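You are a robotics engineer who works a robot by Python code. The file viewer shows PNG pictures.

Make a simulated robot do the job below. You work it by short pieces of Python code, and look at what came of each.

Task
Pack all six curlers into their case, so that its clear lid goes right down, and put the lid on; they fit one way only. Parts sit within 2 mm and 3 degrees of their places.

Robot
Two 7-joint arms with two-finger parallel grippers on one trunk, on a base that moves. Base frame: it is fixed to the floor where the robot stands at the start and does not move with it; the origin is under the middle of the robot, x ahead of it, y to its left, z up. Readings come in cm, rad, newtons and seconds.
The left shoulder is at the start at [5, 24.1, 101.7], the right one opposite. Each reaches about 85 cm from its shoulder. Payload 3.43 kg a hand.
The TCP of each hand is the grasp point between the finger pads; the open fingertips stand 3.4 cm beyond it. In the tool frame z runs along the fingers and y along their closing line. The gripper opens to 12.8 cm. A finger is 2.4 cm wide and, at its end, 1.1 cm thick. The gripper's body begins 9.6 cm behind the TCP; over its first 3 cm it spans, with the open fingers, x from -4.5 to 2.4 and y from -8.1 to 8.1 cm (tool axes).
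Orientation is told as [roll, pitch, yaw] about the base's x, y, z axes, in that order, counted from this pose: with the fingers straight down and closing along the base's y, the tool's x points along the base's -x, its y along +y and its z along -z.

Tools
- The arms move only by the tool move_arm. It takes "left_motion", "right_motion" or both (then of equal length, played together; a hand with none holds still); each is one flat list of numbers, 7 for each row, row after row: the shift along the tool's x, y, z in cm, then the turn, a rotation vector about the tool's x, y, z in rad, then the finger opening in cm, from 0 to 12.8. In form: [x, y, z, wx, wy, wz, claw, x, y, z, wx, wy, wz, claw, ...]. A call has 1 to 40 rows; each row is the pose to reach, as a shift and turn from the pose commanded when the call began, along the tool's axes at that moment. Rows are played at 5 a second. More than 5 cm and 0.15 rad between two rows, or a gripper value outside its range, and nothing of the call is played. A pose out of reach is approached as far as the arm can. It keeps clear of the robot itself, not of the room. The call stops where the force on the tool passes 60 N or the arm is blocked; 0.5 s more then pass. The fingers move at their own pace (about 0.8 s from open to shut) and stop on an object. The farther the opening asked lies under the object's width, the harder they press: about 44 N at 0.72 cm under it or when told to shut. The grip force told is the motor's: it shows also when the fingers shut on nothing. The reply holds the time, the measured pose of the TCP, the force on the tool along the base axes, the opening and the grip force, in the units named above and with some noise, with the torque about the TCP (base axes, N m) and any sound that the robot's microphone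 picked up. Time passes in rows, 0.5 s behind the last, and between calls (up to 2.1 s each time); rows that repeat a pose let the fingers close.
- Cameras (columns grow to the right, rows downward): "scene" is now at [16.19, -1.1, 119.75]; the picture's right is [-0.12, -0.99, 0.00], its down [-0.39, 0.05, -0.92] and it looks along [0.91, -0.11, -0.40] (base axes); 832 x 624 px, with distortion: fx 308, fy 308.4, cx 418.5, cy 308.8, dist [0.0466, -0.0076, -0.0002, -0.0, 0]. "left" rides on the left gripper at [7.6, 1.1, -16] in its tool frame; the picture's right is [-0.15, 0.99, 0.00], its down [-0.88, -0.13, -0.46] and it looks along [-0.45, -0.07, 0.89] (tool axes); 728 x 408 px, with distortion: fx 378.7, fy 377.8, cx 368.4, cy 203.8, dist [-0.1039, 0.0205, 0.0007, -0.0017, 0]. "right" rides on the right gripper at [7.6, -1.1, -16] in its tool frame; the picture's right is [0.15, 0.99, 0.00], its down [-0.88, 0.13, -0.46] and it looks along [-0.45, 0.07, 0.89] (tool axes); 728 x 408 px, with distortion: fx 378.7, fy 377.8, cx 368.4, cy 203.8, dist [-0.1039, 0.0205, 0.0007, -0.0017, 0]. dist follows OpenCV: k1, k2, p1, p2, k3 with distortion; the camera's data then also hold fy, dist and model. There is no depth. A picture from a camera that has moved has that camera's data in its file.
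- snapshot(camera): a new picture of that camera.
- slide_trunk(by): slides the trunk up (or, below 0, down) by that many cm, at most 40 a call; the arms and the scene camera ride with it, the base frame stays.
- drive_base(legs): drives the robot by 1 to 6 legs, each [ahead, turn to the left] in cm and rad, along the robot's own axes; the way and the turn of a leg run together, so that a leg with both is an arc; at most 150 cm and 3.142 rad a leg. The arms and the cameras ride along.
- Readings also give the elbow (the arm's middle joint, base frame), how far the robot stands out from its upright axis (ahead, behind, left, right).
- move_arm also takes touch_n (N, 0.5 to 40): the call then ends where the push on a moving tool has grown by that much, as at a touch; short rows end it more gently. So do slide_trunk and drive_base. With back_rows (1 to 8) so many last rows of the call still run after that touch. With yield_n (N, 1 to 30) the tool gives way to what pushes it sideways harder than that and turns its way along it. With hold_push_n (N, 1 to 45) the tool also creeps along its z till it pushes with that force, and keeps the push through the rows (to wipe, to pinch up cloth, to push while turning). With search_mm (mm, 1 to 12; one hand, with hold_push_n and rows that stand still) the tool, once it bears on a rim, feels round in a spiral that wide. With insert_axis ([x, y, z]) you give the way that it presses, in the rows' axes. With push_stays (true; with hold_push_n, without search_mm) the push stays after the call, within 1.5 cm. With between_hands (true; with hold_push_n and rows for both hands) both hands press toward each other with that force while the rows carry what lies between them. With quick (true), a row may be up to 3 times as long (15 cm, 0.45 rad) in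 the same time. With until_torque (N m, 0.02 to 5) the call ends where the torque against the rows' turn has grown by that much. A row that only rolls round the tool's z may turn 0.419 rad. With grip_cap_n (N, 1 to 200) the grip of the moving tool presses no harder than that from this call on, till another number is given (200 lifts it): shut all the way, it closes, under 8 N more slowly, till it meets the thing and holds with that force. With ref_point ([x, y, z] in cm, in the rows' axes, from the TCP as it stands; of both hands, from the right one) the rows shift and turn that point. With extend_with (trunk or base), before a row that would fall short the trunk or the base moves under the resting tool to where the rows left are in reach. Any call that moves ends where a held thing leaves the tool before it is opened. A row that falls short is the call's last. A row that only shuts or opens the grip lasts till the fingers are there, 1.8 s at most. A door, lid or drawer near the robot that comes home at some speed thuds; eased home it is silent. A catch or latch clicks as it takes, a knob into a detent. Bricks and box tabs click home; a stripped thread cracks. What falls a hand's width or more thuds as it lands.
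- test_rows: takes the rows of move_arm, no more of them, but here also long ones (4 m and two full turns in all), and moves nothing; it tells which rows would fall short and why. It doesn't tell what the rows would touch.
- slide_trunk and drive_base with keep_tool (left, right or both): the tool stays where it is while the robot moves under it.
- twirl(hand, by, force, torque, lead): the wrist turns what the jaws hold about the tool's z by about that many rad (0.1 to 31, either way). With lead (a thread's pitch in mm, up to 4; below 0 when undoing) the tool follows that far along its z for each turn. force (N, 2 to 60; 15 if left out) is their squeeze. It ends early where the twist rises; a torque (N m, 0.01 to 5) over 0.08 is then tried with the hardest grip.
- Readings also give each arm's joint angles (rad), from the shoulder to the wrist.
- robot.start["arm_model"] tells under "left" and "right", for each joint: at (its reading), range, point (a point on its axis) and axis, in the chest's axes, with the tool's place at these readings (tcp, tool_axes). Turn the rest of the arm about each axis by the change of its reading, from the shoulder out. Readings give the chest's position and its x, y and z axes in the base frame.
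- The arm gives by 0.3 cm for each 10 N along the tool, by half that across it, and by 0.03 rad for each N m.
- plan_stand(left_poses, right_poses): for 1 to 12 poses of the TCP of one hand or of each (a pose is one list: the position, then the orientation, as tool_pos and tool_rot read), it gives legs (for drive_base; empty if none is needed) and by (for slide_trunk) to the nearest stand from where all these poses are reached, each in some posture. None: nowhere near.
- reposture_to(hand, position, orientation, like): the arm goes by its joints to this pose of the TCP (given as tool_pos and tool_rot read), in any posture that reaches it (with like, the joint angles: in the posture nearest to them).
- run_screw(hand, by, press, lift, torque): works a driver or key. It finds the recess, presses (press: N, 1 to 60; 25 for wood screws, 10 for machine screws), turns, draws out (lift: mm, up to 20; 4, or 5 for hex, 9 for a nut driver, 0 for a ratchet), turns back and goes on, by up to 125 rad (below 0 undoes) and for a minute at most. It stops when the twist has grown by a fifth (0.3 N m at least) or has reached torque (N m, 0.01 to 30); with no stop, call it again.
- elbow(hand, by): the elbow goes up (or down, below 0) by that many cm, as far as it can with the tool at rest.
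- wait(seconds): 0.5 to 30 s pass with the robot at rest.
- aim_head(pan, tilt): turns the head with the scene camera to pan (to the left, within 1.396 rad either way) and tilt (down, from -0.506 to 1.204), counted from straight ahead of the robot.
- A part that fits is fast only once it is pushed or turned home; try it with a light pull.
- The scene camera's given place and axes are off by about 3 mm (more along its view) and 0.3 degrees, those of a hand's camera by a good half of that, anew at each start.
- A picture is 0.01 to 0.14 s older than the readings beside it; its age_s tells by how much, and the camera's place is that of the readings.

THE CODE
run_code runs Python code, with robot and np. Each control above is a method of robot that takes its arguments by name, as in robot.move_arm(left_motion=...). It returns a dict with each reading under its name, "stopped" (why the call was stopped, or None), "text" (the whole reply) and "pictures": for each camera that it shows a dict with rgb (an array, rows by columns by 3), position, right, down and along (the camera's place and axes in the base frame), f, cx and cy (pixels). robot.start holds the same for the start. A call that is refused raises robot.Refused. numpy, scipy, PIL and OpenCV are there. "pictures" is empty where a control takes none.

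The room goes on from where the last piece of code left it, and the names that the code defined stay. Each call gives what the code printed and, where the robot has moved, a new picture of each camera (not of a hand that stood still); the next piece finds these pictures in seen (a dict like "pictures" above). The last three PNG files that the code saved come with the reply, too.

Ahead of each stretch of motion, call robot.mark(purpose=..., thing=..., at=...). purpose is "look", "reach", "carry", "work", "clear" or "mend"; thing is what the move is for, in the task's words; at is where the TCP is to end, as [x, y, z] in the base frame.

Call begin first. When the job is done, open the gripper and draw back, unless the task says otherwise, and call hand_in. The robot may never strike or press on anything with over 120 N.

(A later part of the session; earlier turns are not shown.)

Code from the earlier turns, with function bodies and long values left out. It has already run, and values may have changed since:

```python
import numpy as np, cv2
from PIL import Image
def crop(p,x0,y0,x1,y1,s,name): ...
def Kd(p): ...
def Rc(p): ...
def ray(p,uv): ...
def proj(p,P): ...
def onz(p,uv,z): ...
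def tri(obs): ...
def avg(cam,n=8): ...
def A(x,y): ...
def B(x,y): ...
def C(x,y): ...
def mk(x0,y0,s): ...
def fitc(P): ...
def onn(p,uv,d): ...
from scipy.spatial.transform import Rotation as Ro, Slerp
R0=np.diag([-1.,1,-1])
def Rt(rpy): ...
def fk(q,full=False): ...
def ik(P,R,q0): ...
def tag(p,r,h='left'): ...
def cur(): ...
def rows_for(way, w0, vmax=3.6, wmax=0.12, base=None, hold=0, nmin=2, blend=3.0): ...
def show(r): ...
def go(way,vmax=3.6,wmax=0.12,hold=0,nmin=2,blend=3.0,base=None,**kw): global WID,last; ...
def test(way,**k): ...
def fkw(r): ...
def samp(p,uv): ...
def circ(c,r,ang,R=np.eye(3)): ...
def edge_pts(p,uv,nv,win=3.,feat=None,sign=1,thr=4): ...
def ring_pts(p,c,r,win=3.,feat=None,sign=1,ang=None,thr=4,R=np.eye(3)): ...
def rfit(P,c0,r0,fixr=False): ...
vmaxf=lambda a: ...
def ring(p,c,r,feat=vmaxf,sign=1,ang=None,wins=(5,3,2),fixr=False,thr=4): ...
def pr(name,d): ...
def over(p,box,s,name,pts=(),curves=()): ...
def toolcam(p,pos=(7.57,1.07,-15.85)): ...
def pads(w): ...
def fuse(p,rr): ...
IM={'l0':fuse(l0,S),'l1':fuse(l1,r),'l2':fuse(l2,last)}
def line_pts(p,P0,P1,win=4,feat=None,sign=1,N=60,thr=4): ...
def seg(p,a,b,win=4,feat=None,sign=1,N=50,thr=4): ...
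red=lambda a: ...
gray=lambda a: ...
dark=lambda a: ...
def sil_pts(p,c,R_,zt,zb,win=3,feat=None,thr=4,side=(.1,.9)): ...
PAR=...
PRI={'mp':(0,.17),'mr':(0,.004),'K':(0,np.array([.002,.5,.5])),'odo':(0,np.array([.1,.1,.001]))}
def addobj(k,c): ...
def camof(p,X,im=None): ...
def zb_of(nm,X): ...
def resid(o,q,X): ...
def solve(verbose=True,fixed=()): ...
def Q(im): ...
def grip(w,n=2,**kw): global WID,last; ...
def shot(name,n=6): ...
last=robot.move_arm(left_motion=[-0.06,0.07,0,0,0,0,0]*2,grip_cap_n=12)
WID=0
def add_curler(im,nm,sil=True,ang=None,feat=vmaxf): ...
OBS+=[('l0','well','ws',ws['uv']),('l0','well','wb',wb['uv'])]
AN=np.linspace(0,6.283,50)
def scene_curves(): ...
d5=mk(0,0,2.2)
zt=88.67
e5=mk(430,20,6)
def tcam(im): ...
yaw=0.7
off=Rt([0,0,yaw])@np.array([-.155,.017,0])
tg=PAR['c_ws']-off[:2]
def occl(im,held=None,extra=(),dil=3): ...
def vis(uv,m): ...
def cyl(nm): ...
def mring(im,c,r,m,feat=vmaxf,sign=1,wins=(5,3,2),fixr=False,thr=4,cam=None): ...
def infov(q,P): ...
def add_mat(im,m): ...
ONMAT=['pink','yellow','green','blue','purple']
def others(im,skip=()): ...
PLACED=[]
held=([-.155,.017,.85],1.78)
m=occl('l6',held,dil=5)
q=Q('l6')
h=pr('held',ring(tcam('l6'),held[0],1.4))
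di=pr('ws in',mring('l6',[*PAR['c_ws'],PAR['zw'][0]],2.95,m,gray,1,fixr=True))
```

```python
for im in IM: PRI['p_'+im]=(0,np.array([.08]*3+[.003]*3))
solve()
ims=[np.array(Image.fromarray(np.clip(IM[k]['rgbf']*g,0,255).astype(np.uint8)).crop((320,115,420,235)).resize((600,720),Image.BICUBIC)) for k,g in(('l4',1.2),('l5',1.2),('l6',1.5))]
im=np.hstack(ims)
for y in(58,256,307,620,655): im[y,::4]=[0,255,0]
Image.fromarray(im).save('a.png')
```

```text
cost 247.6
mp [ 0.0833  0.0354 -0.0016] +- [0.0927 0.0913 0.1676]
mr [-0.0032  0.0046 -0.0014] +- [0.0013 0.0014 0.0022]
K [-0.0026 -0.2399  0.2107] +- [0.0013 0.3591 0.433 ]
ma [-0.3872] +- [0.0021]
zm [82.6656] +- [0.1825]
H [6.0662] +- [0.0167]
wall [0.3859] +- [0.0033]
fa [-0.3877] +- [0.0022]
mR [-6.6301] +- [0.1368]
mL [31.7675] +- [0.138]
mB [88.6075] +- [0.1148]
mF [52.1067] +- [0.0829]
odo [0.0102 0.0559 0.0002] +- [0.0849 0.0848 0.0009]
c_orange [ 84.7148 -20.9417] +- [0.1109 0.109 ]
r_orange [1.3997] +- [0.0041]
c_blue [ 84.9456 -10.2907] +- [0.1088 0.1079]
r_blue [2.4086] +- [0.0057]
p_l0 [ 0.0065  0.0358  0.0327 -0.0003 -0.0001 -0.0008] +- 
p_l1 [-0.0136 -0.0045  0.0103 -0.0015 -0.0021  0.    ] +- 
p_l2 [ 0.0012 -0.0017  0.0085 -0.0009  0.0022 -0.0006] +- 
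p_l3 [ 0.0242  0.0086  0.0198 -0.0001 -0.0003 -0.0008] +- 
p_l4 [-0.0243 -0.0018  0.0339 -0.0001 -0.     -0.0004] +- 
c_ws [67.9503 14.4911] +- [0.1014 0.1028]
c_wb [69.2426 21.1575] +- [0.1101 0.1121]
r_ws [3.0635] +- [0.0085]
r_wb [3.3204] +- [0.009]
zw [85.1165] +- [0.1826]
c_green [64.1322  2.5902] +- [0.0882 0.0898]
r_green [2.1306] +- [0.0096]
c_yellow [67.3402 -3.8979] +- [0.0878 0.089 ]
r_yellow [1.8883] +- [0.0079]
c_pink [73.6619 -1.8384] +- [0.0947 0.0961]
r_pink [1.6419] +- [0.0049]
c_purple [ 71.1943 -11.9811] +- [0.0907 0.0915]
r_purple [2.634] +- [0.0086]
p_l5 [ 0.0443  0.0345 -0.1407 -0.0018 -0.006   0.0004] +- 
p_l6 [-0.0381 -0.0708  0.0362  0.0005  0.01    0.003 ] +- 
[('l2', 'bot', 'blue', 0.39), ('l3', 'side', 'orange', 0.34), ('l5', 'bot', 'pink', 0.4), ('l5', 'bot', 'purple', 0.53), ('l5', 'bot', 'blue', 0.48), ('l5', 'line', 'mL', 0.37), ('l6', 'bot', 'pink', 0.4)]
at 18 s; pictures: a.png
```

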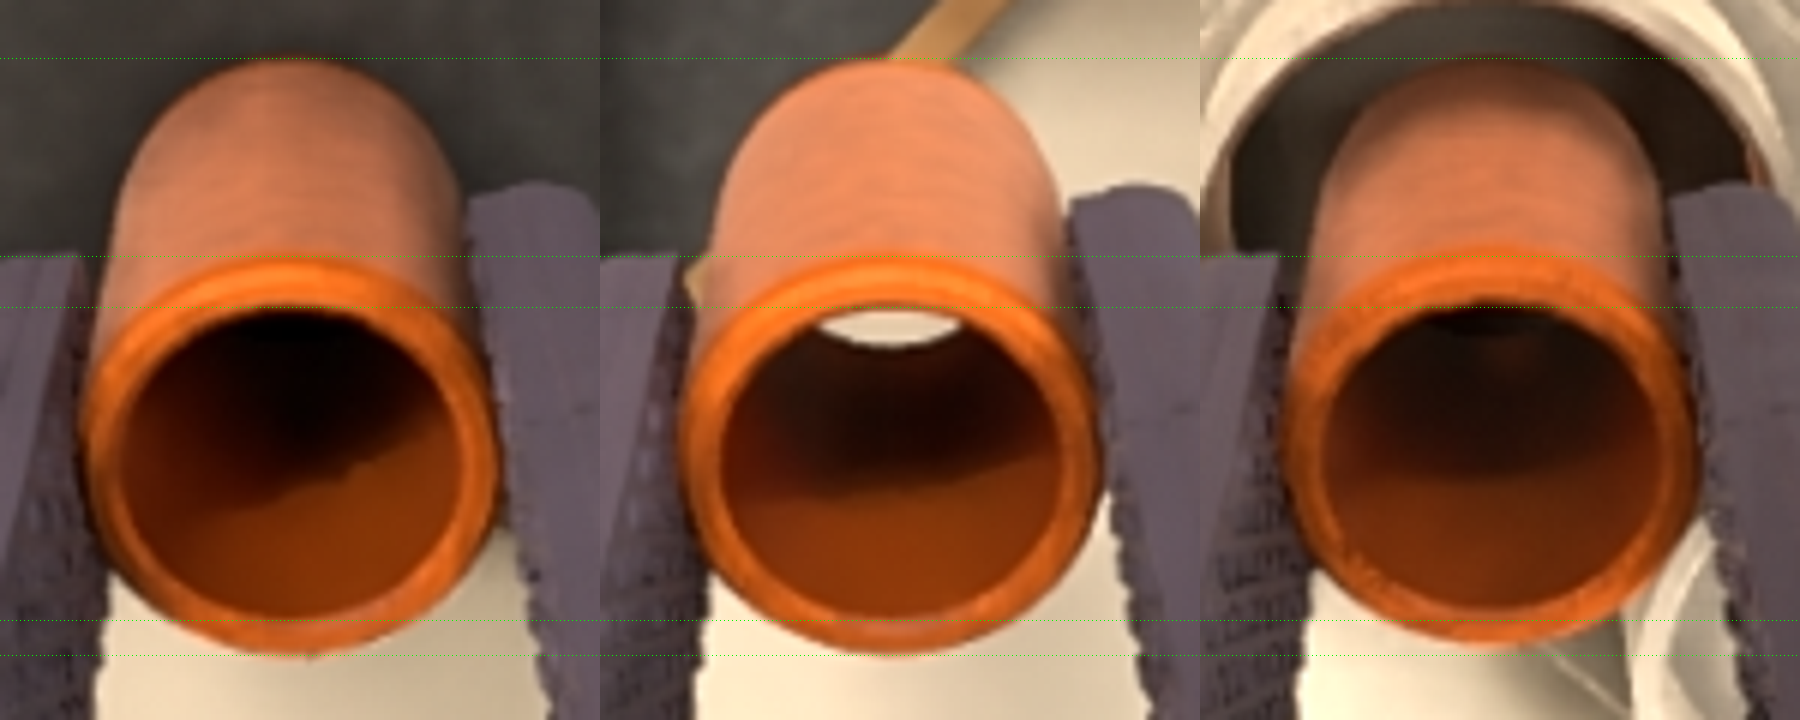

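```python
p=avg('left',6);print(p['position'],p['along'],IM['l6']['raw']['position'],IM['l6']['raw']['along'],p['age_s'])
def shift(a,b,box):
    x0,y0,x1,y1=box;A_=a['rgb'][y0:y1,x0:x1].mean(2).astype(np.float32);B_=b['rgb'][y0:y1,x0:x1].mean(2).astype(np.float32)
    return cv2.findTransformECC(A_,B_,np.eye(2,3,dtype=np.float32),cv2.MOTION_TRANSLATION)[1][:,2]
for box in[(0,60,150,170),(290,50,450,140),(340,150,400,230),(480,0,728,220),(100,290,650,380)]: print(box,shift(IM['l6'],p,box))
for k in('l0','l1','l2','l3','l4','l5'): print(k,shift(IM[k],p,(190,320,250,355)),shift(IM[k],p,(470,290,530,325)))
for im,d_,a_,b_ in [('l6',1,(1030,10),(1310,570)),('l6',0,(1590,245),(1240,460)),('l5',0,(1590,152),(1440,285))]:
    uv=seg(IM[im],np.array(a_)/2.2,np.array(b_)/2.2,4,dark,0,40,1);a=PAR['fa'][0];dv=[np.cos(a),np.sin(a)] if d_ else [-np.sin(a),np.cos(a)]
    for qq in(Q(im),camof(IM[im],PAR)):
        e=onz(qq,uv,0)[:,:2]@dv;print(im,d_,len(uv),np.round([np.median(e[:8]),np.median(e),np.median(e[-8:])],2))
for o in OBS:
    if o[1]=='floor':
        dv=[np.cos(a),np.sin(a)] if o[2][0] else [-np.sin(a),np.cos(a)];print(o[0],o[2],np.median(onz(Q(o[0]),o[3],0)[:,:2]@dv))
```

```text
[ 61.34  10.31 106.24] [ 0.3893  0.2422 -0.8887] [ 61.34  10.31 106.24] [ 0.3893  0.2422 -0.8887] 0.031
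(0, 60, 150, 170) [-0.00016354  0.00150676]
(290, 50, 450, 140) [0.00328489 0.00014148]
(340, 150, 400, 230) [-0.00192614 -0.00431178]
(480, 0, 728, 220) [0.00451222 0.00418807]
(100, 290, 650, 380) [-0.00276936  0.00067072]
l0 [0.0974523  0.04210498] [-0.18579328  0.36176777]
l1 [-0.01481367 -0.24711719] [0.05441955 0.7431409 ]
l2 [0.02415052 0.18417156] [-0.24009132 -0.05413955]
l3 [-0.02701226  0.265285  ] [-0.4520315   0.34813216]
l4 [0.00800037 0.29503167] [-0.44496688  0.25051713]
l5 [0.16749188 0.22855364] [0.04800121 0.26053447]
l6 1 20 [30.49 30.48 30.42]
l6 1 20 [31.55 31.55 31.55]
l6 0 40 [115.76 115.66 115.53]
l6 0 40 [115.97 115.97 115.95]
l5 0 40 [115.78 115.83 115.89]
l5 0 40 [116.13 116.12 116.12]
l1 (0, 0) -97.9216866225434
l1 (0, 1) -140.89732783667088
l1 (1, 2) 31.822253051835403
l1 (1, 3) 74.86077494290635
l0 (1, 4) 31.334591687456303
l0 (0, 5) 30.568259843279783
l0 (0, 6) 116.22297447227399
at 18 s; pictures: none, as the robot has not moved
```

```python
for j,(im,d_,a_,b_) in enumerate([('l6',1,(1030,10),(1310,570)),('l6',0,(1590,245),(1240,460)),('l5',0,(1590,152),(1440,285))]):
    OBS.append((im,'floor',(d_,7+j),seg(IM[im],np.array(a_)/2.2,np.array(b_)/2.2,4,dark,0,40,1)))
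for j in range(7):PAR.pop('fl%d'%j,None)
PAR.update(grid=np.array([30.4,31.5,42.85]),zl=np.array([82.66]),k1=np.zeros(2),ch=np.zeros(1));PRI['k1']=(0,np.array([.005,.002]));PRI['ch']=(0,.05)
_camof=camof
def camof(p,X,im=None):
    q=_camof(p,X,im);q['dist']=np.array([-0.1039+X['k1'][0],0.0205+X['k1'][1],0.0007,-0.0017,0]);return q
_resid=resid
def resid(o,q,X):
    im,kind,nm,uv=o
    if kind=='floor':
        v=ray(q,uv);O=q['position'];s=-O[2]/v[:,2];P=(O+v*s[:,None])[:,:2];a=X['fa'][0];dv=[np.cos(a),np.sin(a)] if nm[0] else [-np.sin(a),np.cos(a)]
        e=P@dv-X['grid'][nm[0]];return (e-np.round(np.median(e)/42.85)*X['grid'][2])*378/s
    if kind=='line': X=dict(X);X['zm']=X['zl']
    if kind=='bot': X=dict(X);X['wall']=X['wall']+X['ch']
    return _resid(o,q,X)
for im in IM: PRI['p_'+im]=(0,np.array([.07]*3+[.0015]*3))
solve()
```

```text
cost 264.0
mp [0.1928 0.1416 0.004 ] +- [0.0838 0.0832 0.1546]
mr [-0.0036  0.0051 -0.0018] +- [0.0008 0.0011 0.002 ]
K [ 0.0025  0.4233 -0.2399] +- [0.0013 0.3357 0.4235]
ma [-0.3871] +- [0.002]
zm [82.5609] +- [0.1566]
H [6.1226] +- [0.0253]
wall [0.3959] +- [0.0033]
fa [-0.384] +- [0.002]
mR [-6.5556] +- [0.1175]
mL [31.7689] +- [0.1232]
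mB [88.5283] +- [0.1006]
mF [52.1133] +- [0.0731]
odo [0.0133 0.052  0.0001] +- [0.0811 0.0815 0.0008]
c_orange [ 84.6057 -20.8595] +- [0.099  0.1004]
r_orange [1.3948] +- [0.0039]
c_blue [ 84.8367 -10.2522] +- [0.097  0.1002]
r_blue [2.399] +- [0.0056]
p_l0 [ 0.0065  0.0255  0.092  -0.001   0.0007 -0.0003] +- 
p_l1 [ 0.0266 -0.0137  0.0301  0.001  -0.0002  0.0008] +- 
p_l2 [-0.0443  0.0117 -0.0198 -0.0005  0.0004 -0.0002] +- 
p_l3 [ 0.0124  0.0121 -0.0136  0.0003 -0.0012 -0.0005] +- 
p_l4 [-0.0336  0.0053 -0.0013  0.0001 -0.0005 -0.0002] +- 
c_ws [67.897  14.5102] +- [0.0916 0.0947]
c_wb [69.1992 21.1581] +- [0.0994 0.1032]
r_ws [3.0602] +- [0.008]
r_wb [3.3151] +- [0.0082]
zw [85.0342] +- [0.1545]
c_green [64.0631  2.6295] +- [0.0794 0.0825]
r_green [2.124] +- [0.0093]
c_yellow [67.255 -3.859] +- [0.0785 0.0818]
r_yellow [1.8863] +- [0.0076]
c_pink [73.5606 -1.7953] +- [0.0846 0.089 ]
r_pink [1.6384] +- [0.0048]
c_purple [ 71.1016 -11.9238] +- [0.0806 0.0833]
r_purple [2.6285] +- [0.0082]
p_l5 [ 0.0465  0.0286 -0.1131 -0.0018 -0.0056 -0.0006] +- 
p_l6 [-0.0139 -0.0696  0.0251  0.0007  0.0065  0.0012] +- 
grid [30.2672 31.68   42.6346] +- [0.1423 0.1301 0.0806]
zl [82.5397] +- [0.1557]
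k1 [-0.0006  0.0016] +- [0.0015 0.0011]
ch [-0.0543] +- [0.0073]
[('l5', 'bot', 'purple', 0.32), ('l6', 'line', 'mB', 0.77), ('l6', 'bot', 'pink', 0.37)]
at 18 s; pictures: none, as the robot has not moved
```

```python
X=dict(PAR);X.update(mp=np.array([.118,.083,0]),mr=np.array([-.0016,.004,-.0007]),K=np.zeros(3),k1=np.zeros(2))
a=-0.3871;nn=np.array([np.cos(a),np.sin(a)]);tt=np.array([-np.sin(a),np.cos(a)])
for o in sorted(OBS,key=lambda o:(o[1],str(o[2]),o[0])):
    qq=camof(IM[o[0]],X)
    if o[1] in('line','floor'):
        P=onz(qq,o[3],82.64 if o[1]=='line' else 0)[:,:2];P=np.c_[P@nn,P@tt];print(o[:3],np.round(np.median(P[:5],0),2),np.round(np.median(P[len(P)//2-2:len(P)//2+3],0),2),np.round(np.median(P[-5:],0),2),np.round(o[3][[0,-1]].ravel()))
    elif o[1] in('in','well'):
        c_,r_,e_=rfit(onz(qq,o[3],88.67 if o[1]=='in' else 85.15),PAR['c_'+o[2]],PAR['r_'+o[2]][0]);print(o[:3],np.round(c_,2),round(r_,3))
crop(IM['l6'],0,240,100,330,10,'a.png')
```

```text
('l1', 'floor', (0, 0)) [ -8.45 -98.15] [ 35.77 -98.18] [ 74.22 -98.14] [  9.   3. 193. 201.]
('l1', 'floor', (0, 1)) [  15.3  -141.23] [  50.44 -141.  ] [  82.87 -141.14] [  3. 131. 141. 262.]
('l0', 'floor', (0, 5)) [29.73 30.31] [41.88 30.32] [53.52 30.3 ] [360.   4. 342.  90.]
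('l0', 'floor', (0, 6)) [  6.45 115.75] [ 27.61 115.71] [ 47.43 115.65] [644.   3. 582. 138.]
('l6', 'floor', (0, 8)) [-19.11 115.8 ] [  8.37 115.8 ] [ 31.56 115.77] [723. 112. 563. 208.]
('l5', 'floor', (0, 9)) [ -6.34 115.86] [  6.4  115.85] [ 17.8  115.83] [723.  69. 654. 128.]
('l1', 'floor', (1, 2)) [ 31.59 -42.43] [ 31.55 -91.62] [  31.47 -159.15] [222.   2.   9. 203.]
('l1', 'floor', (1, 3)) [ 74.63 -42.09] [ 74.52 -99.15] [  74.42 -186.53] [304. 108.  50. 298.]
('l0', 'floor', (1, 4)) [31.65 21.99] [31.71 76.5 ] [ 31.75 145.26] [314.   4. 695. 119.]
('l6', 'floor', (1, 7)) [31.99 91.83] [ 32.07 113.66] [ 32.1  135.73] [532. 135. 596. 259.]
('l1', 'in', 'blue') [ 84.82 -10.4 ] 2.388
('l2', 'in', 'blue') [ 84.99 -10.31] 2.407
('l3', 'in', 'blue') [ 84.92 -10.31] 2.408
('l4', 'in', 'blue') [ 84.97 -10.31] 2.408
('l5', 'in', 'blue') [ 84.91 -10.38] 2.4
('l0', 'in', 'green') [64.16  2.41] 2.162
('l5', 'in', 'green') [64.04  2.58] 2.147
('l1', 'in', 'orange') [ 84.59 -21.01] 1.378
('l2', 'in', 'orange') [ 84.74 -20.98] 1.383
('l3', 'in', 'orange') [ 84.7  -20.95] 1.406
('l5', 'in', 'pink') [73.63 -1.89] 1.652
('l6', 'in', 'pink') [73.72 -1.83] 1.649
('l5', 'in', 'purple') [ 71.12 -12.08] 2.657
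('l5', 'in', 'yellow') [67.27 -3.95] 1.901
('l1', 'line', 'mB') [88.47  0.89] [88.47 -2.3 ] [88.47 -5.32] [480. 163. 440. 187.]
('l1', 'line', 'mB') [88.51 29.85] [88.49 23.56] [88.49 18.04] [663.  55. 579. 105.]
('l2', 'line', 'mB') [88.67  9.65] [88.67  2.45] [88.66 -5.02] [345. 144. 152. 102.]
('l2', 'line', 'mB') [88.67 30.75] [88.68 27.25] [88.66 24.21] [563. 197. 492. 179.]
('l3', 'line', 'mB') [88.6   7.21] [88.59  1.31] [88.6  -5.23] [290. 167.  80. 122.]
('l3', 'line', 'mB') [88.59 30.39] [88.59 25.67] [88.59 21.63] [603. 238. 483. 210.]
('l4', 'line', 'mB') [88.63  7.31] [88.63  1.42] [88.63 -5.12] [290. 168.  80. 122.]
('l4', 'line', 'mB') [88.63 30.49] [88.63 25.51] [88.63 21.51] [603. 239. 480. 210.]
('l5', 'line', 'mB') [88.51 17.33] [88.52 12.42] [88.54  7.46] [107. 200.   4. 129.]
('l5', 'line', 'mB') [88.49 30.98] [88.51 28.29] [88.49 25.77] [222. 277. 174. 245.]
('l6', 'line', 'mB') [89.08 30.7 ] [89.08 29.95] [89.09 29.25] [ 17. 286.  -0. 273.]
('l0', 'line', 'mF') [52.18 -3.81] [52.17 10.02] [52.16 20.63] [ 20. 125. 235. 171.]
('l0', 'line', 'mF') [52.2  25.18] [52.17 27.98] [52.18 30.59] [260. 177. 308. 188.]
('l0', 'line', 'mL') [53.75 31.66] [60.85 31.62] [68.73 31.63] [313. 195. 293. 296.]
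('l1', 'line', 'mL') [81.97 31.55] [84.72 31.54] [87.41 31.55] [655.   5. 668.  46.]
('l2', 'line', 'mL') [72.2  31.73] [79.74 31.71] [86.92 31.71] [661.   5. 572. 189.]
('l3', 'line', 'mL') [74.93 31.66] [81.15 31.65] [87.18 31.64] [720.  45. 615. 232.]
('l4', 'line', 'mL') [74.94 31.68] [81.14 31.67] [87.16 31.66] [720.  45. 614. 232.]
('l5', 'line', 'mL') [79.32 31.73] [83.18 31.73] [87.27 31.73] [278. 221. 229. 275.]
('l5', 'line', 'mL') [53.94 31.74] [59.66 31.74] [65.04 31.73] [480.   4. 371. 120.]
('l6', 'line', 'mL') [54.42 31.86] [70.69 31.83] [86.24 31.81] [356.   7.  34. 286.]
('l0', 'line', 'mR') [86.22 -7.38] [78.4  -6.71] [72.12 -6.72] [ 48. 325.  35. 250.]
('l0', 'line', 'mR') [56.23 -6.71] [54.54 -6.7 ] [52.99 -6.74] [ 16. 155.  12. 128.]
('l1', 'line', 'mR') [85.75 -6.73] [71.48 -6.74] [59.09 -6.74] [430. 185. 311.   7.]
('l2', 'line', 'mR') [87.88 -6.6 ] [84.61 -6.62] [81.61 -6.61] [145.  95. 146.   5.]
('l3', 'line', 'mR') [87.92 -6.64] [84.8  -6.65] [81.98 -6.65] [ 72. 115.  64.   5.]
('l4', 'line', 'mR') [87.93 -6.61] [84.82 -6.61] [82.   -6.61] [ 70. 115.  62.   5.]
('l0', 'well', 'wb') [69.18 21.01] 3.303
('l5', 'well', 'wb') [69.18 21.18] 3.324
('l6', 'well', 'wb') [69.34 21.15] 3.313
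('l0', 'well', 'ws') [67.89 14.33] 3.053
('l5', 'well', 'ws') [67.89 14.52] 3.072
at 18 s; pictures: a.png
```

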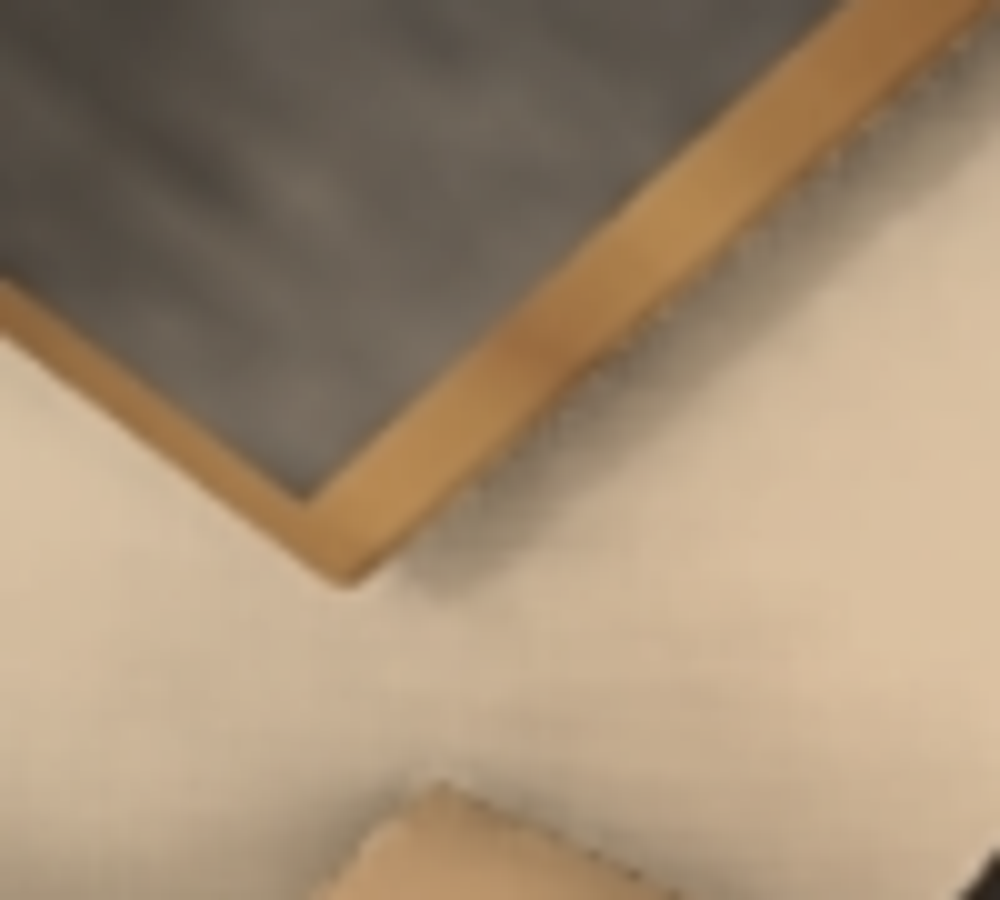

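```python
OBS=[o for o in OBS if not(o[0]=='l0' and o[2]=='mR' and o[3][0,1]>300)]
_resid2=resid
def resid(o,q,X): return _resid2(o,q,X)*{'in':.5,'bot':.3,'side':.4,'well':.7,'line':.8,'floor':.5}[o[1]]
PRI['p_l6']=(0,np.array([.07]*3+[.004]*3))
solve()
def held_fit(im,col,z0,c0=(0,0),sil=True):
    tc=tcam(im);ri=PAR['r_'+col][0]
    d=ring(tc,[*c0,z0],ri,wins=(7,4,2));cz=tc['position'][2]
    print('held',im,{k:v for k,v in d.items() if k!='uv'},'z by size',round(cz+(z0-cz)*(ri+.008)/d['r'],2));return d
z0=Q('l4')['TP'][2]-PAR['zm'][0]-PAR['H'][0]
held_fit('l4','orange',z0);held_fit('l5','orange',z0);h=held_fit('l6','orange',z0+.2)
q=Q('l6');m=occl('l6',held,dil=5)
d=pr('ws',mring('l6',[*PAR['c_ws'],PAR['zw'][0]],PAR['r_ws'][0],m,gray,0,thr=1,fixr=True))
di=pr('ws in',mring('l6',[*PAR['c_ws'],PAR['zw'][0]],PAR['r_ws'][0]-.14,m,gray,1,fixr=True))
print('held top',q['TP']+q['TR']@h['c'],'bottom',q['TP']+q['TR']@(h['c']+[0,0,6.1]),'TP',q['TP'])
```

```text
cost 89.9
mp [0.1655 0.1335 0.0169] +- [0.0928 0.09   0.1614]
mr [-0.0028  0.0044 -0.0017] +- [0.0009 0.0014 0.0021]
K [ 0.0009  0.236  -0.1718] +- [0.0015 0.4073 0.4521]
ma [-0.3868] +- [0.002]
zm [82.5696] +- [0.1799]
H [6.1095] +- [0.0627]
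wall [0.394] +- [0.0071]
fa [-0.3832] +- [0.0021]
mR [-6.6045] +- [0.1274]
mL [31.767] +- [0.1292]
mB [88.576] +- [0.108]
mF [52.143] +- [0.0818]
odo [0.0104 0.0466 0.0002] +- [0.083  0.0836 0.0009]
c_orange [ 84.6428 -20.8788] +- [0.1058 0.1052]
r_orange [1.3951] +- [0.0061]
c_blue [ 84.8697 -10.2613] +- [0.1037 0.105 ]
r_blue [2.4009] +- [0.0075]
p_l0 [ 0.0051  0.0228  0.0762 -0.      0.0013  0.    ] +- 
p_l1 [ 0.0251 -0.0065  0.0282  0.0013 -0.0006  0.0008] +- 
p_l2 [-0.0409  0.0086 -0.0215 -0.0003  0.0006 -0.0002] +- 
p_l3 [ 0.0161  0.006  -0.0177  0.0007 -0.0005 -0.0002] +- 
p_l4 [-0.0304  0.0008 -0.0064  0.0004 -0.0001 -0.    ] +- 
c_ws [67.9052 14.5211] +- [0.0968 0.1017]
c_wb [69.2046 21.1787] +- [0.1045 0.1108]
r_ws [3.0619] +- [0.0099]
r_wb [3.3171] +- [0.01]
zw [85.0595] +- [0.1696]
c_green [64.0847  2.6276] +- [0.0868 0.09  ]
r_green [2.1251] +- [0.0163]
c_yellow [67.2765 -3.873 ] +- [0.0859 0.0883]
r_yellow [1.8892] +- [0.0135]
c_pink [73.5781 -1.7958] +- [0.0913 0.0951]
r_pink [1.6421] +- [0.0077]
c_purple [ 71.1231 -11.9468] +- [0.0879 0.0891]
r_purple [2.6355] +- [0.0131]
p_l5 [ 0.0489  0.0195 -0.0954 -0.0014 -0.0035 -0.0004] +- 
p_l6 [-0.0239 -0.0513  0.0339  0.0007  0.0099  0.0005] +- 
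grid [30.2612 31.6147 42.691 ] +- [0.1745 0.1692 0.0922]
zl [82.5241] +- [0.1705]
k1 [0.0006 0.0005] +- [0.002  0.0013]
ch [-0.0473] +- [0.0192]
[]
held l4 {'c': array([-0.068,  0.076,  0.906]), 'r': 1.404, 'e': 0.01, 'n': 90} z by size 0.89
held l5 {'c': array([-0.057,  0.079,  0.906]), 'r': 1.409, 'e': 0.014, 'n': 90} z by size 0.84
held l6 {'c': array([-0.096,  0.077,  1.106]), 'r': 1.403, 'e': 0.008, 'n': 90} z by size 1.11
ws {'c': array([67.907, 14.516, 85.06 ]), 'r': 3.062, 'e': 0.006, 'n': 46}
ws in {'c': array([67.876, 14.454, 85.06 ]), 'r': 2.922, 'e': 0.011, 'n': 46}
held top [67.86464325 14.44710973 89.34030595] bottom [67.80809447 14.4693562  83.24060863] TP [67.85088138 14.32237722 90.44603349]
at 18 s; pictures: none, as the robot has not moved
```

```python
def rel(steps,w=None,drot=None,**kw):
    # steps: base-frame shifts from the commanded pose
    global last
    R=Rt(last['left_tool_rot']);w=WID if w is None else w;dr=np.zeros(3) if drot is None else R.T@np.array(drot)
    last=robot.move_arm(left_motion=[float(x) for s in steps for x in(*(R.T@np.array(s,float)),*dr,w)],**kw);show(last);return last
rel([(.07,.06,-z) for z in [.2,.4,.55]+list(np.arange(.65,1.45,.08))],touch_n=2)
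q=shot('l7');print(q['TP'],Ro.from_matrix(q['TR']@R0).as_euler('xyz'))
h=held_fit('l7','orange',1.1);held=(h['c'],1.78)
add_mat('l7',occl('l7',held,others('l7')));m=occl('l7',held,dil=5)
for k in('ws','wb'):
    d=pr(k,mring('l7',[*PAR['c_'+k],PAR['zw'][0]],PAR['r_'+k][0],m,gray,0,thr=1,fixr=True));OBS.append(('l7','well',k,d['uv']))
add_curler('l7','pink')
for j,(im,d_,a_,b_) in enumerate([('l7',1,(1170,298),(1310,570)),('l7',0,(1590,245),(1240,460))]):
    OBS.append((im,'floor',(d_,j),seg(IM[im],np.array(a_)/2.2,np.array(b_)/2.2,7,dark,0,40,1)))
PRI['p_l7']=(0,np.array([.07]*3+[.004]*3));solve(False);print(PAR['p_l7'])
q=Q('l7');print('held top',q['TP']+q['TR']@h['c'],'bottom',q['TP']+q['TR']@(h['c']+[0,0,6.1]),'well',PAR['c_ws'])
crop(q,270,70,520,280,6,'a.png')
```

```text
stop: stopped in row 4 (left hand): the force on the tool changed by as much as was asked; the commanded pose now lies on the row's line, as far along as the tool got | t 19.2 pos [67.88, 14.51, 89.91] rot [0.0, -0.002, 0.697] F [0.1, -0.7, 0.4] T [-0.01, -0.02, 0.0] w 3.42 g 9.8 q [1.665, 2.149, -1.539, 2.149, -1.557, 1.691, -1.607] chest [15.18, -6.72, 111.3] {}
[67.83393213 14.50263481 89.97590677] [-2.39576019e-04 -2.64300298e-03  6.98012979e-01]
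held l7 {'c': array([-0.096,  0.078,  1.1  ]), 'r': 1.401, 'e': 0.006, 'n': 90} z by size 1.13
mL 50 1.2
ws {'c': array([67.928, 14.649, 85.06 ]), 'r': 3.062, 'e': 0.003, 'n': 44}
wb {'c': array([69.267, 21.35 , 85.06 ]), 'r': 3.317, 'e': 0.016, 'n': 58}
l7pink {'c': array([73.621, -1.738, 88.679]), 'r': 1.658, 'e': 0.009, 'n': 66}
cost 105.9
[ 0.0040891  -0.09547704 -0.03594114  0.00090589  0.00525763  0.00152081]
held top [67.85786478 14.53131149 88.84019652] bottom [67.83906597 14.54607533 82.74024335] well [67.86433795 14.5334905 ]
at 19 s; pictures: scene, left, a.png
```

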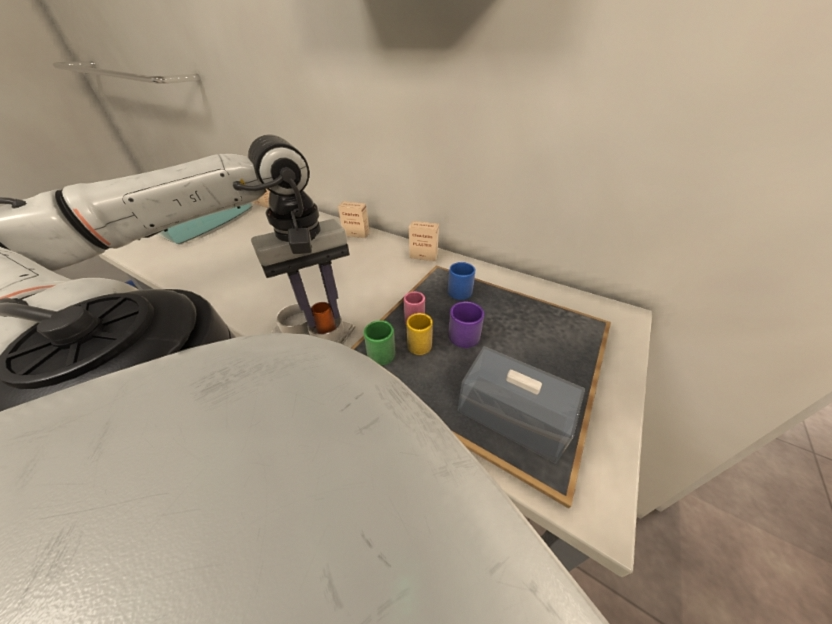

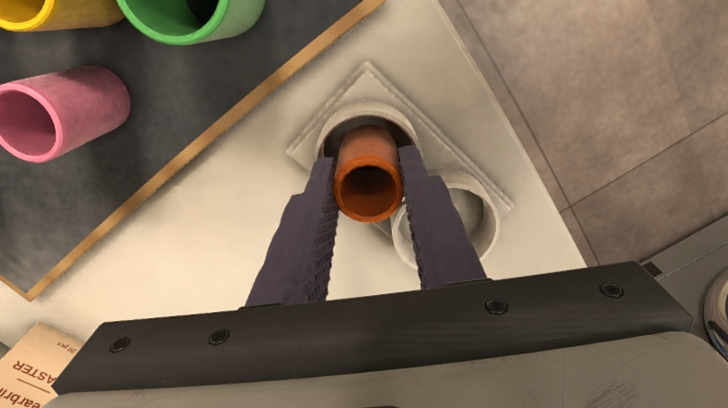

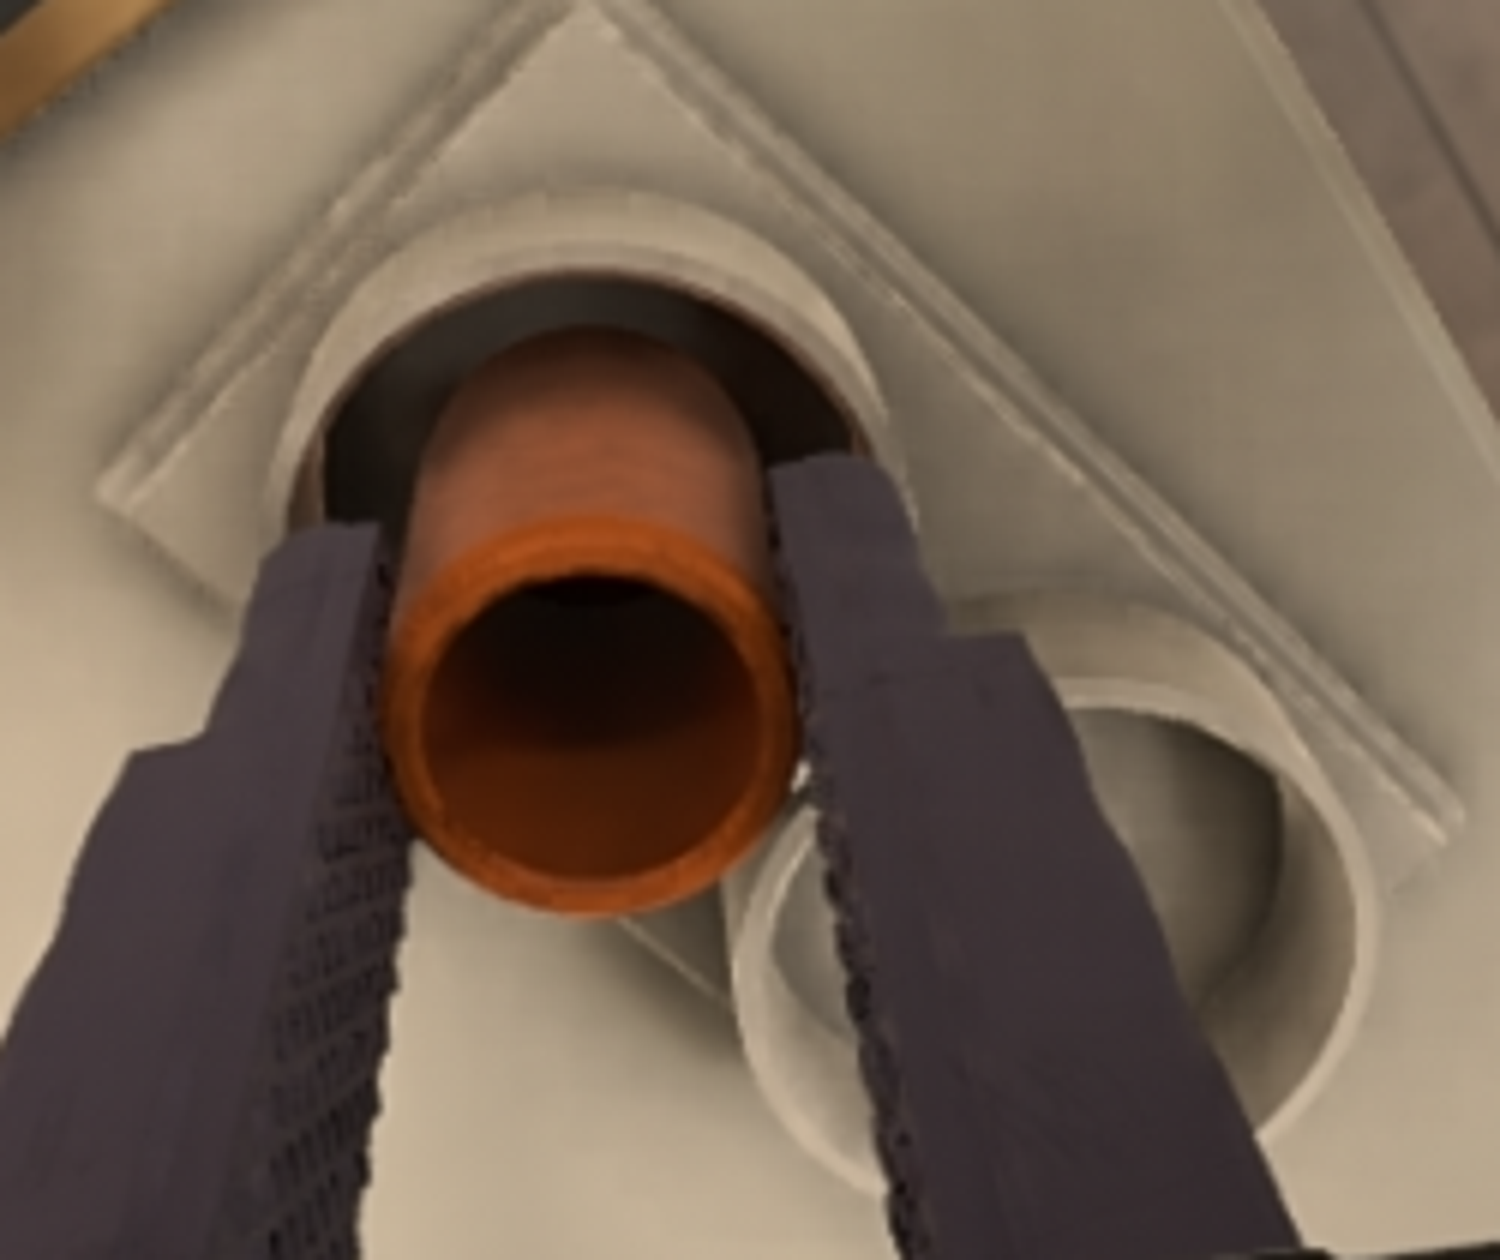

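```python
rel([(0,0,-z) for z in np.arange(.07,.6,.07)],touch_n=3.5)
q=shot('l8');print(q['TP'],Ro.from_matrix(q['TR']@R0).as_euler('xyz'))
h=held_fit('l8','orange',1.1)
for box in[(0,60,150,170),(290,50,450,110),(340,150,400,230),(480,0,728,220)]: print(box,shift(IM['l7'],IM['l8'],box))
```

```text
stop: stopped in row 4 (left hand): the force on the tool changed by as much as was asked; the commanded pose now lies on the row's line, as far along as the tool got | t 20.4 pos [67.68, 14.44, 89.95] rot [0.0, -0.002, 0.697] F [0.3, -0.4, -0.6] T [0.01, 0.03, 0.02] w 3.42 g 9.8 q [1.662, 2.154, -1.538, 2.152, -1.555, 1.689, -1.607] chest [15.18, -6.72, 111.3] {}
[67.67272553 14.51061538 89.94047673] [ 0.00086554 -0.00232413  0.698493  ]
held l8 {'c': array([-0.069,  0.08 ,  1.1  ]), 'r': 1.403, 'e': 0.006, 'n': 90} z by size 1.1
(0, 60, 150, 170) [-1.0221583  1.8256191]
(290, 50, 450, 110) [-1.2816898  1.3705192]
(340, 150, 400, 230) [-0.4928138  -0.03265309]
(480, 0, 728, 220) [-1.2314894  0.827888 ]
at 20 s; pictures: scene
```

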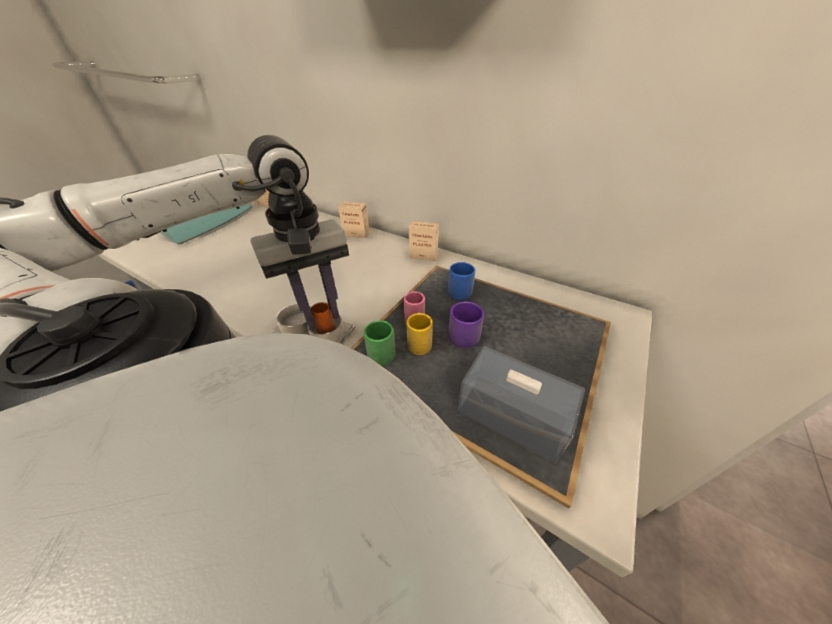

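```python
def well_off(im,well,col,hc):
    q=Q(im);m=occl(im,(hc,PAR['r_'+col][0]+.38),dil=5)
    d=pr(well,mring(im,[*PAR['c_'+well],PAR['zw'][0]],PAR['r_'+well][0],m,gray,0,thr=1,fixr=True))
    top=q['TP']+q['TR']@hc;bot=q['TP']+q['TR']@(hc+[0,0,6.1]);print('top',top,'bot',bot,'need',d['c'][:2]-bot[:2]);return d['c'][:2]-bot[:2]
PAR['p_l8']=PAR['p_l7'].copy();PAR['p_l8'][2]=0
well_off('l7','ws','orange',np.array([-.096,.078,1.1]));well_off('l8','ws','orange',h['c'])
```

```text
ws {'c': array([67.864, 14.531, 85.12 ]), 'r': 3.062, 'e': 0.004, 'n': 44}
top [67.85786478 14.53131149 88.84019652] bot [67.83906597 14.54607533 82.74024335] need [ 0.02493403 -0.01507533]
ws {'c': array([67.823, 14.512, 85.12 ]), 'r': 3.062, 'e': 0.005, 'n': 43}
top [67.67360891 14.52414352 88.84080924] bot [67.64897516 14.54281653 82.74088756] need [ 0.17402484 -0.03081653]
at 20 s; pictures: none, as the robot has not moved
```

```python
rel([(.15,-.03,0)]*2)
q=shot('l9');PAR['p_l9']=PAR['p_l8'].copy();h=held_fit('l9','orange',1.1);e=well_off('l9','ws','orange',h['c'])
assert np.linalg.norm(e)<.09
P=q['TP'].copy()
robot.mark(purpose='clear',thing='orange curler',at=[P[0],P[1],94.6])
grip(5.6,1)
q=shot('l10');PAR['p_l10']=PAR['p_l8'].copy();h=held_fit('l10','orange',1.1);e=well_off('l10','ws','orange',h['c'])
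crop(q,270,70,520,280,6,'a.png')
assert np.linalg.norm(e)<.2
G=[*PAR['c_pink'],89.65]
robot.mark(purpose='reach',thing='pink curler',at=G)
go([([P[0],P[1],95.3],.7,5.6),([G[0],G[1],95.3],.7,5.6),(G,.7,5.6)],vmax=2.8,base=(q['TP'],q['TR']),blend=1.8)
q=shot('l11');print(q['TP'],G)
```

```text
stop: None | t 21.0 pos [67.89, 14.44, 89.96] rot [0.0, -0.002, 0.697] F [0.5, 0.8, 0.5] T [-0.04, 0.01, -0.01] w 3.42 g 9.7 q [1.662, 2.147, -1.538, 2.147, -1.555, 1.689, -1.607] chest [15.19, -6.72, 111.3] {}
held l9 {'c': array([-0.069,  0.081,  1.1  ]), 'r': 1.403, 'e': 0.006, 'n': 90} z by size 1.1
ws {'c': array([67.871, 14.492, 85.12 ]), 'r': 3.062, 'e': 0.005, 'n': 44}
top [67.89265923 14.43616955 88.84395852] bot [67.87204081 14.45094568 82.74401126] need [-0.00104081  0.04105432]
stop: None | t 21.8 pos [67.91, 14.48, 90.01] rot [-0.006, -0.001, 0.699] F [0.0, 0.2, -0.5] T [-0.01, 0.03, -0.01] w 5.61 g 0.1 q [1.662, 2.152, -1.538, 2.147, -1.553, 1.686, -1.613] chest [15.18, -6.72, 111.3] {'left_mean force': [-0.04, 0.05, 0.14], 'right_mean force': [0.1, 0.27, 0.0]}
held l10 {'c': array([-0.052,  0.072,  1.1  ]), 'r': 1.405, 'e': 0.006, 'n': 90} z by size 1.07
ws {'c': array([67.852, 14.463, 85.12 ]), 'r': 3.062, 'e': 0.004, 'n': 48}
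top [67.84462459 14.45483025 88.89497123] bot [67.82955386 14.43705611 82.79501574] need [0.02244614 0.02594389]
stop: None | t 24.8 pos [73.76, -1.77, 89.63] rot [0.0, 0.002, 0.696] F [1.1, 0.7, 0.2] T [0.04, 0.04, 0.0] w 5.61 g 0.0 q [1.323, 1.583, -1.262, 1.932, -1.546, 1.627, -1.258] chest [15.19, -6.72, 111.27] {}
[73.74803037 -1.74321863 89.6042464 ] [np.float64(73.5355906743599), np.float64(-1.777007053334368), 89.65]
at 25 s; pictures: scene, left, a.png
```

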